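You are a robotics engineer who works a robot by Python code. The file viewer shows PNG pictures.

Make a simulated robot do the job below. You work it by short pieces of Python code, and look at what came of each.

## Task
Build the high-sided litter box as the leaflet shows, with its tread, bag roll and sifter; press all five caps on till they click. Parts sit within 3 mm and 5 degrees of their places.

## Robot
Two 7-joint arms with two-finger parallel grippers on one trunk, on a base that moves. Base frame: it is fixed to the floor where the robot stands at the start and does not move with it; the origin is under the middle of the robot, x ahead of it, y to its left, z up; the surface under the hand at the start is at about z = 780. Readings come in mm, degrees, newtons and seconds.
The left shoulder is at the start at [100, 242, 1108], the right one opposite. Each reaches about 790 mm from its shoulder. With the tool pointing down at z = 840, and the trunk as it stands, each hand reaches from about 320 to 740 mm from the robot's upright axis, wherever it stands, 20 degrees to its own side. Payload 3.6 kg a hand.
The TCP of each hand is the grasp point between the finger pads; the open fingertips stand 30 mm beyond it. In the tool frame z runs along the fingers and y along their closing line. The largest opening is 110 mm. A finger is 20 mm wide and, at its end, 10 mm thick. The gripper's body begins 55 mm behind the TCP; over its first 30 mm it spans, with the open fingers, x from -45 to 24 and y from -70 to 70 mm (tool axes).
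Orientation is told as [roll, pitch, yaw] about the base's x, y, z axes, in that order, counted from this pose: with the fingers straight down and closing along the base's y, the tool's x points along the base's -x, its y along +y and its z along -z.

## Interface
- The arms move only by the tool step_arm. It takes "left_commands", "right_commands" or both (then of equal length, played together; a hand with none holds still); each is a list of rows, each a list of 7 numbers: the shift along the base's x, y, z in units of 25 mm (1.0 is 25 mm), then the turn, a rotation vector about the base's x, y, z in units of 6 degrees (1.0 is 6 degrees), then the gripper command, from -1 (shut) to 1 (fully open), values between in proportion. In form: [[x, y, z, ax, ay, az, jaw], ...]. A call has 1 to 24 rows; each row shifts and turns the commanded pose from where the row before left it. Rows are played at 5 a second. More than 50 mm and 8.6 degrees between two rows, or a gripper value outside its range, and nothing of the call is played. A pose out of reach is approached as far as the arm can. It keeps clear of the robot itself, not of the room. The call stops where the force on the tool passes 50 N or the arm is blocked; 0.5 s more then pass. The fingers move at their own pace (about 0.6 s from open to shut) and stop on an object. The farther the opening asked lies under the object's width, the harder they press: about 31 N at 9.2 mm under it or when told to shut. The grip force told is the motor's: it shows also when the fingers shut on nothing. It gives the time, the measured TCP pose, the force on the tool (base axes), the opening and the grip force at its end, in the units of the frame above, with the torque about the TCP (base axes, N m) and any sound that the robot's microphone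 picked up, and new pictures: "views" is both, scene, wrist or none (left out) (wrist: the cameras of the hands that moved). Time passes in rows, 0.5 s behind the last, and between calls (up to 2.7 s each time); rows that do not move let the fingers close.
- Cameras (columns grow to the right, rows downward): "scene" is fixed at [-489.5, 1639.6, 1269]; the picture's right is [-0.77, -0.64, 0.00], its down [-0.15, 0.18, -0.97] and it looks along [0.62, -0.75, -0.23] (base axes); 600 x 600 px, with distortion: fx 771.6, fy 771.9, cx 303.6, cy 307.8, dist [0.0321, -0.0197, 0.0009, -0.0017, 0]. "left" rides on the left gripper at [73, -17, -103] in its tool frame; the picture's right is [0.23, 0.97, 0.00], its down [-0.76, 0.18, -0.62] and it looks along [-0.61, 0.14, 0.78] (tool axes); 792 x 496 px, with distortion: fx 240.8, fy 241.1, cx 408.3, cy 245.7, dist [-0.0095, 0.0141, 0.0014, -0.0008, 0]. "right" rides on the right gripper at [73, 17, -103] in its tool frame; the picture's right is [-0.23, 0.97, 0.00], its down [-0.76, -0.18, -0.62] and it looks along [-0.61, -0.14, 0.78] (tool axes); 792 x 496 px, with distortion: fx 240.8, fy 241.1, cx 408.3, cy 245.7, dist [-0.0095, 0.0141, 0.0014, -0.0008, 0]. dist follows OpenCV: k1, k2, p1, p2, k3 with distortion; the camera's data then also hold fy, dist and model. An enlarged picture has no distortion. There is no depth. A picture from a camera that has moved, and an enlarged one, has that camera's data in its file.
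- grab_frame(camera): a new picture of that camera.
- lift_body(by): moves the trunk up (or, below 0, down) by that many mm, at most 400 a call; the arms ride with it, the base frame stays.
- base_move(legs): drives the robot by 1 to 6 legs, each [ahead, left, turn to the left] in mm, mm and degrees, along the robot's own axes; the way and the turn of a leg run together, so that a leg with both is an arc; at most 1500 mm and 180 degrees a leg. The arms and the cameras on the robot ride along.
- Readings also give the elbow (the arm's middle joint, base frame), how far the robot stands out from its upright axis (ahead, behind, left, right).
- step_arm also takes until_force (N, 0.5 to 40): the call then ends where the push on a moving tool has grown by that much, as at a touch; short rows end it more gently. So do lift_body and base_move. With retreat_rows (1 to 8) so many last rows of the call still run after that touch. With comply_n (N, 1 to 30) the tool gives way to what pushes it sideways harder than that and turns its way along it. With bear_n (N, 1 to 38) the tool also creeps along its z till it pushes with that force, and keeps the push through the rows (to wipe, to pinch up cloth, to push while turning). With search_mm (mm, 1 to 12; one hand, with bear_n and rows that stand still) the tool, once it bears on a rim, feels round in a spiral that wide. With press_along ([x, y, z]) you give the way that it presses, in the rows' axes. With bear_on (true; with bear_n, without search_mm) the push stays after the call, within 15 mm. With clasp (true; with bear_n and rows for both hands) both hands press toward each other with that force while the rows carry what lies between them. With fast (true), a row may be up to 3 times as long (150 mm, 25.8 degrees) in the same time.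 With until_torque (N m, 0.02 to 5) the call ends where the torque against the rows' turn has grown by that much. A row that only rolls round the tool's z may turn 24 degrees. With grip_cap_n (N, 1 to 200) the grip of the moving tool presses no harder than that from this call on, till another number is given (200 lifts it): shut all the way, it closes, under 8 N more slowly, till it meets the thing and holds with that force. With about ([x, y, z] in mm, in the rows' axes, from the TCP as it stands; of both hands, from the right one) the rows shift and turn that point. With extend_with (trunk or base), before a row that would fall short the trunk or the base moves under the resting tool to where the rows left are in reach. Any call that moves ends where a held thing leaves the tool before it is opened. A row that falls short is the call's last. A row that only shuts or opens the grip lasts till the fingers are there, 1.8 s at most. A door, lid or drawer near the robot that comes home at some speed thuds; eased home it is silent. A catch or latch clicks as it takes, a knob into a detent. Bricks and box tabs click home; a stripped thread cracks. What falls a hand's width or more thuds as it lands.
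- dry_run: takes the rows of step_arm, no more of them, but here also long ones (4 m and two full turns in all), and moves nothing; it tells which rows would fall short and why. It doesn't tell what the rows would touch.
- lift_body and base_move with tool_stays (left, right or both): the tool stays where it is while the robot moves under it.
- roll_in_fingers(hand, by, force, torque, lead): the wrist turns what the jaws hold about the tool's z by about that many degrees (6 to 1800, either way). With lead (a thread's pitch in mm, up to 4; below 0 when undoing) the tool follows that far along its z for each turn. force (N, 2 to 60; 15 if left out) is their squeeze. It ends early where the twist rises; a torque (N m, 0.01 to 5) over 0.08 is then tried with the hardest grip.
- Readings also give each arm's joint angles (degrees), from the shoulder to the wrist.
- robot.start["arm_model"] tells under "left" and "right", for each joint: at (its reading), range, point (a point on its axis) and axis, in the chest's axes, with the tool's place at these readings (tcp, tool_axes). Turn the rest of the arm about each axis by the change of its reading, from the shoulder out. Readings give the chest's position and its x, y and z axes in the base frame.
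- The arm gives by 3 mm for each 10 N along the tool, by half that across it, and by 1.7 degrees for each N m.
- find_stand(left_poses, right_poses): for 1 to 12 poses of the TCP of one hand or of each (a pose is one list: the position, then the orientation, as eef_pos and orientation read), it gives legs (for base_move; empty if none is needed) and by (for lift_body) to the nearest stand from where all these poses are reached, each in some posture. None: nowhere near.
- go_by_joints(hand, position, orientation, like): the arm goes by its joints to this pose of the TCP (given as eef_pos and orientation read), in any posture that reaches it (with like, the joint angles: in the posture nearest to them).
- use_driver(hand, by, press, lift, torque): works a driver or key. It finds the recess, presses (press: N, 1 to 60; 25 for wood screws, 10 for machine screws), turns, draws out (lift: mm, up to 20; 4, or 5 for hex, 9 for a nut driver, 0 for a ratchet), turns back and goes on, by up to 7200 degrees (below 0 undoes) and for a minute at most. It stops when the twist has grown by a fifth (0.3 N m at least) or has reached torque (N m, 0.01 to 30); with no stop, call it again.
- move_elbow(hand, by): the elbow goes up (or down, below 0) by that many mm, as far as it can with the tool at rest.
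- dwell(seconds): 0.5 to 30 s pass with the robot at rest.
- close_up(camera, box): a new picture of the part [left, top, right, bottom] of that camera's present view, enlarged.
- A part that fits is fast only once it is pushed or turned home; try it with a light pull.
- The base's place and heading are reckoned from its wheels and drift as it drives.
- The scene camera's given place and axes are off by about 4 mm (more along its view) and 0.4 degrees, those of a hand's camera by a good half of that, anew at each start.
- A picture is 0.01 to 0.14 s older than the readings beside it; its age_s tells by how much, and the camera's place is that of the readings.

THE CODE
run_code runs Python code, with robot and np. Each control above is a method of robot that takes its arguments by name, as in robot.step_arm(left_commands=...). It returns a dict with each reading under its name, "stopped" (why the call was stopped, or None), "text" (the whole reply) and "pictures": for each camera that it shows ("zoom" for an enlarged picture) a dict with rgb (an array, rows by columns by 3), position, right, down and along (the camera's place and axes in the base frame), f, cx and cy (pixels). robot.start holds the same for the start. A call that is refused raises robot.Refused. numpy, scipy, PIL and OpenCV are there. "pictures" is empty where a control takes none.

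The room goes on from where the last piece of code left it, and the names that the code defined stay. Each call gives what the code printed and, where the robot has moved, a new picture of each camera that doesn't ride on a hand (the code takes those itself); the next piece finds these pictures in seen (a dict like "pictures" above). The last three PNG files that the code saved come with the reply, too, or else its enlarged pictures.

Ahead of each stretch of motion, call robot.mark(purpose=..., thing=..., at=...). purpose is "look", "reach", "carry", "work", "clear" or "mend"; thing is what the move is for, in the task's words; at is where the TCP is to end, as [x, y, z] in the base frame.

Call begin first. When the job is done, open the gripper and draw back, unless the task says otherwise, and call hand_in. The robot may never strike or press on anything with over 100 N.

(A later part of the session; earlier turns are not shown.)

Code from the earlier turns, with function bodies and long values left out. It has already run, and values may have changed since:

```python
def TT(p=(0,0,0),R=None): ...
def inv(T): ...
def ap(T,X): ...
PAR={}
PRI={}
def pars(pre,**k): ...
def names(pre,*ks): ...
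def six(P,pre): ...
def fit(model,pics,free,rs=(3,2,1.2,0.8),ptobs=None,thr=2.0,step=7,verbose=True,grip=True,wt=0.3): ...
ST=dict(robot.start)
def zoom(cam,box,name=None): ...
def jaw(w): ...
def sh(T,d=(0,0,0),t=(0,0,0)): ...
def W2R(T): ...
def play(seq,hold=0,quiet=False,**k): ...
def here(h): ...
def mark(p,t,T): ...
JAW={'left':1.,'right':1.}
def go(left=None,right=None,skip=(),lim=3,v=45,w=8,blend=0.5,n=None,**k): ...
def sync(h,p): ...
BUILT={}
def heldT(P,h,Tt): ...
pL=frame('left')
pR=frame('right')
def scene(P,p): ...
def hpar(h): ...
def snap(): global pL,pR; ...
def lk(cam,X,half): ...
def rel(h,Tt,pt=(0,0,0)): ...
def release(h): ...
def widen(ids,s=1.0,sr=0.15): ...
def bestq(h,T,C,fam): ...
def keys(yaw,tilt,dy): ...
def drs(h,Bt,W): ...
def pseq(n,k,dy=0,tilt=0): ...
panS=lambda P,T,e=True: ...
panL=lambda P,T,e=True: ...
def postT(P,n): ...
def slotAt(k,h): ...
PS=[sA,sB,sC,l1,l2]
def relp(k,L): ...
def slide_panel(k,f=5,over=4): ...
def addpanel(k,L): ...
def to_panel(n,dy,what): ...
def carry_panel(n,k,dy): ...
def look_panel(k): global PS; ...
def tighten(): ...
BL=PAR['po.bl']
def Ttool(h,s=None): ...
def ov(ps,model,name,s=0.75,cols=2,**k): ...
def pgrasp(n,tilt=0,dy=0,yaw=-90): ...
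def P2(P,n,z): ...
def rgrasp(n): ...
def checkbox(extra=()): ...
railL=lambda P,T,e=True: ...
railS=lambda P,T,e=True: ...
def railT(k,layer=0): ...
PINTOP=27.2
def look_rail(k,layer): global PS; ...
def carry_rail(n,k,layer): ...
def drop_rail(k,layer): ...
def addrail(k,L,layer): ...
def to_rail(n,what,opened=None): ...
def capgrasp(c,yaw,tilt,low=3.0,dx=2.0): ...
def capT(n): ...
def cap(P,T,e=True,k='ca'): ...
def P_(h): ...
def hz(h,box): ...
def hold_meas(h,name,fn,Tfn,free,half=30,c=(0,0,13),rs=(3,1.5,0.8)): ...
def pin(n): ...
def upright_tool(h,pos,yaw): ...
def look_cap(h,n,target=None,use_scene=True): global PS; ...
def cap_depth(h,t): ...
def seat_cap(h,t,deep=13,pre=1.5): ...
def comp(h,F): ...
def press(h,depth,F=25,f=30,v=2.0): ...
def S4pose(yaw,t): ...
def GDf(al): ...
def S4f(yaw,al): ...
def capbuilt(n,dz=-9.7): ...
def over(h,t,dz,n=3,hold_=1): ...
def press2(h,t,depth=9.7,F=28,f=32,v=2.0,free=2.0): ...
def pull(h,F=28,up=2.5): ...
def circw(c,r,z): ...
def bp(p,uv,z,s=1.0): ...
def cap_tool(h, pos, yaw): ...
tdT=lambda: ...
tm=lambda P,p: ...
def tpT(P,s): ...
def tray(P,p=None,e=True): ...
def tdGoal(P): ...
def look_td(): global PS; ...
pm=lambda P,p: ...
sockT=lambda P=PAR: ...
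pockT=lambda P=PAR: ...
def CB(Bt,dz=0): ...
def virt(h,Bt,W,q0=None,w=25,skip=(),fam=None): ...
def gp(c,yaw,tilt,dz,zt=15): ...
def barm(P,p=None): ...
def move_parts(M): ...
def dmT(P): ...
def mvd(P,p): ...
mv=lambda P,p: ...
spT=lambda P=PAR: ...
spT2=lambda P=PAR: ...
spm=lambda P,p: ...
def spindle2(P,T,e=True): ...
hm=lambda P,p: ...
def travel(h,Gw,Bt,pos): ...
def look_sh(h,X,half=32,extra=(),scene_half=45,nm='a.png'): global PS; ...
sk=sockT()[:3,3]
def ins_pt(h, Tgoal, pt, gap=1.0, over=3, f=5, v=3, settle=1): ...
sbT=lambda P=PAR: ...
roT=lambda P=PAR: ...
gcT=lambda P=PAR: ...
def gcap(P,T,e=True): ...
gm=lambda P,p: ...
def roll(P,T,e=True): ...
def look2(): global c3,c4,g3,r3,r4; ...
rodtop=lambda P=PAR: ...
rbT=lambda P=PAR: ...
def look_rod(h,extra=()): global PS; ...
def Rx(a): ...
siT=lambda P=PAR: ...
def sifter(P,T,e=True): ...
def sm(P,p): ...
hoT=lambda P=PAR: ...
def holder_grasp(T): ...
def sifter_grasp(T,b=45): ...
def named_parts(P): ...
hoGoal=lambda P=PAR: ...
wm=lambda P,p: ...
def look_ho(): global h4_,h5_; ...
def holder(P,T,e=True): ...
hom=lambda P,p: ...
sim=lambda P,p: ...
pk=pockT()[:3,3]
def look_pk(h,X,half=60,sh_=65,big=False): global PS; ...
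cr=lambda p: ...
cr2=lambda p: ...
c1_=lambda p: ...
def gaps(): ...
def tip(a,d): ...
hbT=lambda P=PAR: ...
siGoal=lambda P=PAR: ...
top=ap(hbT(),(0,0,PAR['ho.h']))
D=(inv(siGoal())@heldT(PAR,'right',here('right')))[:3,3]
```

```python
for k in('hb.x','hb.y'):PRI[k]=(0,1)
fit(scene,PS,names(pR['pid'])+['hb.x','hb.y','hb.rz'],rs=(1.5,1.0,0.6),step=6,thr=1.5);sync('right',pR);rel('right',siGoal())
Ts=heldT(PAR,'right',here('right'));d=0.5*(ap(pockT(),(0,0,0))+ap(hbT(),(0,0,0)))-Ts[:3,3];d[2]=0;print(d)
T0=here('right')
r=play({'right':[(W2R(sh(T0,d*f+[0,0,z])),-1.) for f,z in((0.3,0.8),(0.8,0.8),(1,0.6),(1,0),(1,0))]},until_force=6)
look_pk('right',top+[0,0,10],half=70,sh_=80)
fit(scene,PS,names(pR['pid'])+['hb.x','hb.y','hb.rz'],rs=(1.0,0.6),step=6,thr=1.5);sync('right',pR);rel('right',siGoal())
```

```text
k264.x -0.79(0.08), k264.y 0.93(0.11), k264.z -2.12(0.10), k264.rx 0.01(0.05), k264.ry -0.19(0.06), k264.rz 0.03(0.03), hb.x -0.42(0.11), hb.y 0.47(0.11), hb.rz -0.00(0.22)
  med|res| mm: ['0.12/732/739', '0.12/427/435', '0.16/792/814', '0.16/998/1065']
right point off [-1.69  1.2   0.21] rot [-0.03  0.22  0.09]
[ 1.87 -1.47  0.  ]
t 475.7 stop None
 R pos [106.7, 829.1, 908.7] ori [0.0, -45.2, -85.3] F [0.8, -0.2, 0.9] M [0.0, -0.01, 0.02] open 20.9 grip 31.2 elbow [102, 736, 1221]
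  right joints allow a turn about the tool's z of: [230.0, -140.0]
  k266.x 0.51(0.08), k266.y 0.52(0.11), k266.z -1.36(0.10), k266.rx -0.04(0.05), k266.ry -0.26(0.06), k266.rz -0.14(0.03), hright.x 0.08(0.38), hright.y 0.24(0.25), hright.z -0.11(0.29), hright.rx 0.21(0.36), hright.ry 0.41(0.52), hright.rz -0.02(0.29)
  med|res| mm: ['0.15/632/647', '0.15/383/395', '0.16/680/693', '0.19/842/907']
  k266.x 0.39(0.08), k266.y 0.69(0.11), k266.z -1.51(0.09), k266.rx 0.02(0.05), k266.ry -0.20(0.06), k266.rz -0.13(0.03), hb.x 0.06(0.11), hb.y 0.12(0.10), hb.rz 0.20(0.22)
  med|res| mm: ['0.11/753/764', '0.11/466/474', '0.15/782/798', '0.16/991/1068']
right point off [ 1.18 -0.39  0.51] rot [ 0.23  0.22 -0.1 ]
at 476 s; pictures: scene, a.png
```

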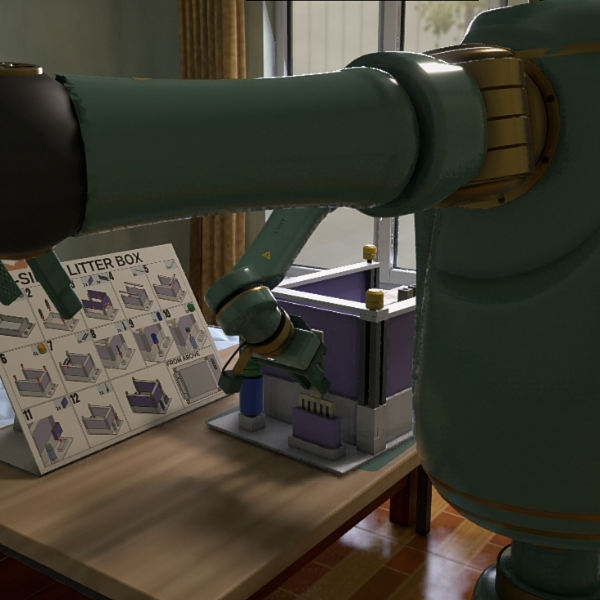

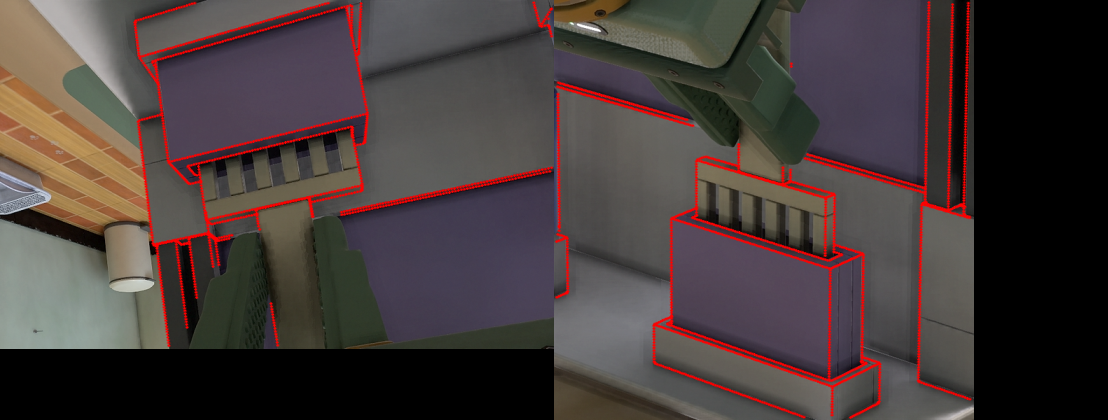

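```python
T0=here('right');Ts=heldT(PAR,'right',T0)
mark('clear','sifter',sh(T0,[0,130,170]))
r=play({'right':[(W2R(sh(T0,[-0.4,0.1,-0.4])),-1.),(W2R(sh(T0,[-0.4,0.1,-0.4])),jaw(30)),(W2R(sh(T0,[-0.4,0.1,-0.4])),jaw(46))]});JAW['right']=jaw(46)
release('right');pars('ib',x=(0.8,1.5),y=(0,1.5),z=(0,1),rx=(0,1.5),ry=(0,0.5),rz=(0,1))
ibT=lambda P=PAR:pockT(P)@TT((0,0,P['ho.hb']+0.7))@six(P,'ib')
BUILT['SI']=lambda P:sifter(P,ibT(P))
T0=here('right')
r=go(right=[(sh(T0,t=(0,0,-70)),50),(sh(T0,[0,120,165]),70)],v=35)
```

```text
t 476.7 stop None
 R pos [106.0, 830.1, 907.0] ori [-0.1, -45.3, -85.3] F [-0.6, 0.2, 0.1] M [-0.01, 0.04, 0.02] open 46.1 grip 0.0 elbow [105, 739, 1221]
  right joints allow a turn about the tool's z of: [230.0, -140.0]
 clear right (8 rows): finger-SI 12@0, body-SI 34@0, finger-HO 39@0, finger-S3 40@0, finger-Wend 50@0, finger-tray 56@0 | q [109, -17, -121, 68, -121, 141, -60] margin 6
t 479.0 stop None
 R pos [95.1, 949.8, 1072.9] ori [0.1, -45.4, -85.9] F [0.8, 0.1, -0.4] M [-0.03, -0.01, 0.02] open 70.0 grip 0.0 elbow [49, 823, 1330]
  right joints allow a turn about the tool's z of: [240.0, -110.0]
at 479 s; pictures: scene
```

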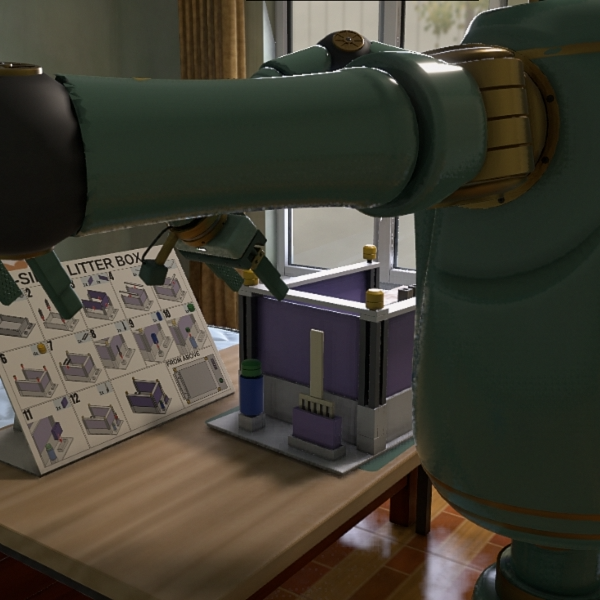

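```python
snap();widen([pR['pid'],pL['pid']])
v1=lk('scene',pk+[0,0,90],110);v2=lk('scene',sk+[0,0,35],70);v3=lk('right',pk+[0,0,90],130);v4=lk('left',(250,790,900),190);v5=hz('right',[100,0,700,375])
fit(scene,[v3,v5],names(pR['pid']),rs=(4,2.5,1.5),step=9);fit(scene,[v4],names(pL['pid']),rs=(5,3,1.5),step=9)
pars('gb',x=(0,1),y=(0,1),z=(0,1),rx=(0,0.01),ry=(0,0.01),rz=(0,0.01));BUILT['GC']=lambda P:gcap(P,TT(rodtop(P)+[0,0,-10.7])@six(P,'gb'))
for k in('sb.z','rb.z'):PRI[k]=(0,1)
fit(scene,[v1,v2,v3,v4],names(pR['pid'])+names(pL['pid'])+names('ib')+['hb.x','hb.y','hb.z','hb.rz','rb.x','rb.y','rb.z','gb.x','gb.y','gb.z'],rs=(2.5,1.5,0.8),step=6)
ov([v1,v2],scene,'a.png',0.75,gain=1.4);ov([v3,v4],scene,'b.png',0.75,gain=1.4)
```

```text
k269.x 0.96(0.24), k269.y -0.36(0.25), k269.z -0.64(0.15), k269.rx -0.04(0.05), k269.ry -0.12(0.05), k269.rz -0.01(0.03)
  med|res| mm: ['0.25/1035/1049', '0.39/788/838']
  k270.x 0.50(0.66), k270.y 0.25(0.72), k270.z 0.05(0.56), k270.rx -0.12(0.06), k270.ry 0.00(0.08), k270.rz -0.06(0.06)
  med|res| mm: ['0.26/782/975']
  k269.x 0.92(0.27), k269.y 0.02(0.27), k269.z -0.49(0.16), k269.rx 0.02(0.05), k269.ry -0.11(0.06), k269.rz 0.01(0.03), k270.x 0.54(0.64), k270.y 0.79(0.70), k270.z 0.01(0.53), k270.rx -0.10(0.06), k270.ry 0.00(0.08), k270.rz -0.03(0.06), ib.x 1.50(0.29), ib.y -0.30(0.46), ib.z 0.35(0.16), ib.rx 0.34(0.22), ib.ry 0.04(0.13), ib.rz -0.04(0.41), hb.x 0.21(0.19), hb.y -0.16(0.26), hb.z 0.63(0.17), hb.rz -0.02(0.28), rb.x -0.44(0.31), rb.y 0.55(0.36), rb.z 0.47(0.24), gb.x 0.02(0.38), gb.y 0.61(0.45), gb.z 0.39(0.26)
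  med|res| mm: ['0.23/1522/1649', '0.14/639/670', '0.18/1508/1554', '0.24/1157/1416']
at 479 s; pictures: a.png, b.png
```

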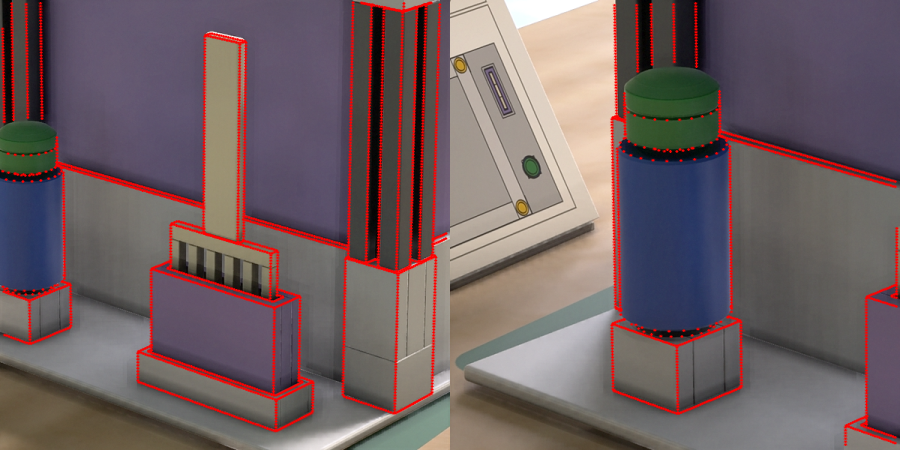

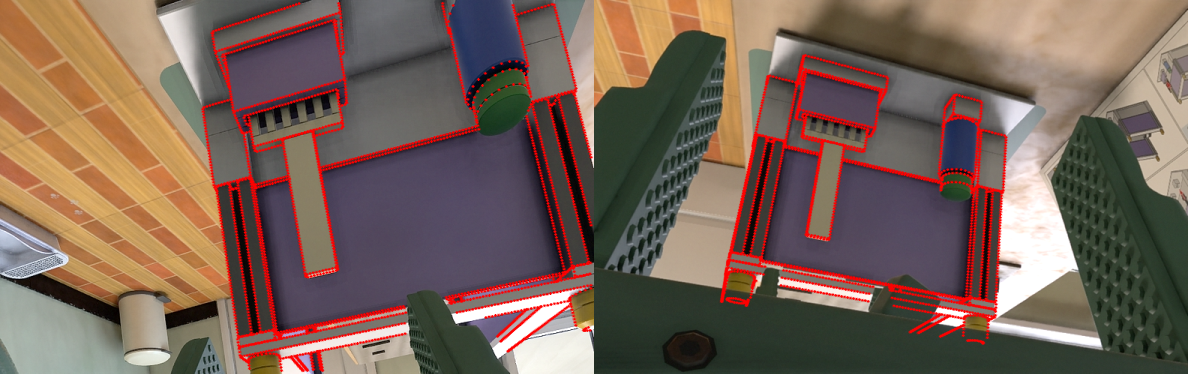

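```python
w1=zoom('scene',[230,230,410,410]);w2=zoom('scene',[105,335,235,465])
zs=[lk('scene',pin(n),40) for n in('S1','S2','S3')]
for n,k in(('S1','C1'),('S2','C2'),('S3','C3')):
    pars('cz'+n,z=(-10,2));BUILT[k]=(lambda n:(lambda P:cap(P,postT(P,n)@TT((0,0,BL+PINTOP+P['cz'+n+'.z'])))))(n)
fit(scene,zs,['cz'+n+'.z' for n in('S1','S2','S3')],rs=(2,1,0.7))
ov([w1],scene,'a.png',0.75);ov([w1,w2],None,'b.png',0.75,gain=1.4)
print(ST['left_opening'],ST['right_opening'],here('left')[:3,3],here('right')[:3,3])
```

```text
czS1.z -10.28(0.15), czS2.z -11.29(0.30), czS3.z -10.13(0.12)
  med|res| mm: ['0.28/644/663', '0.25/487/502', '0.26/1222/1346']
80.4 70.0 [ 152.91 1266.91 1120.  ] [ 185.21  939.1  1073.04]
at 479 s; pictures: a.png, b.png
```

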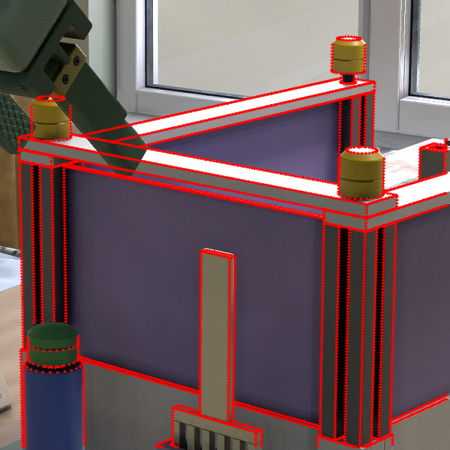

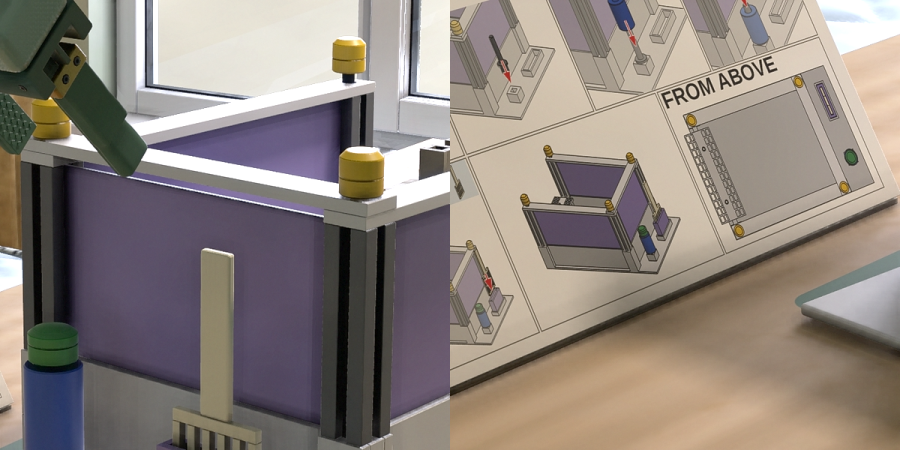

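Request:
hand_in()

```text
Handed in.
```

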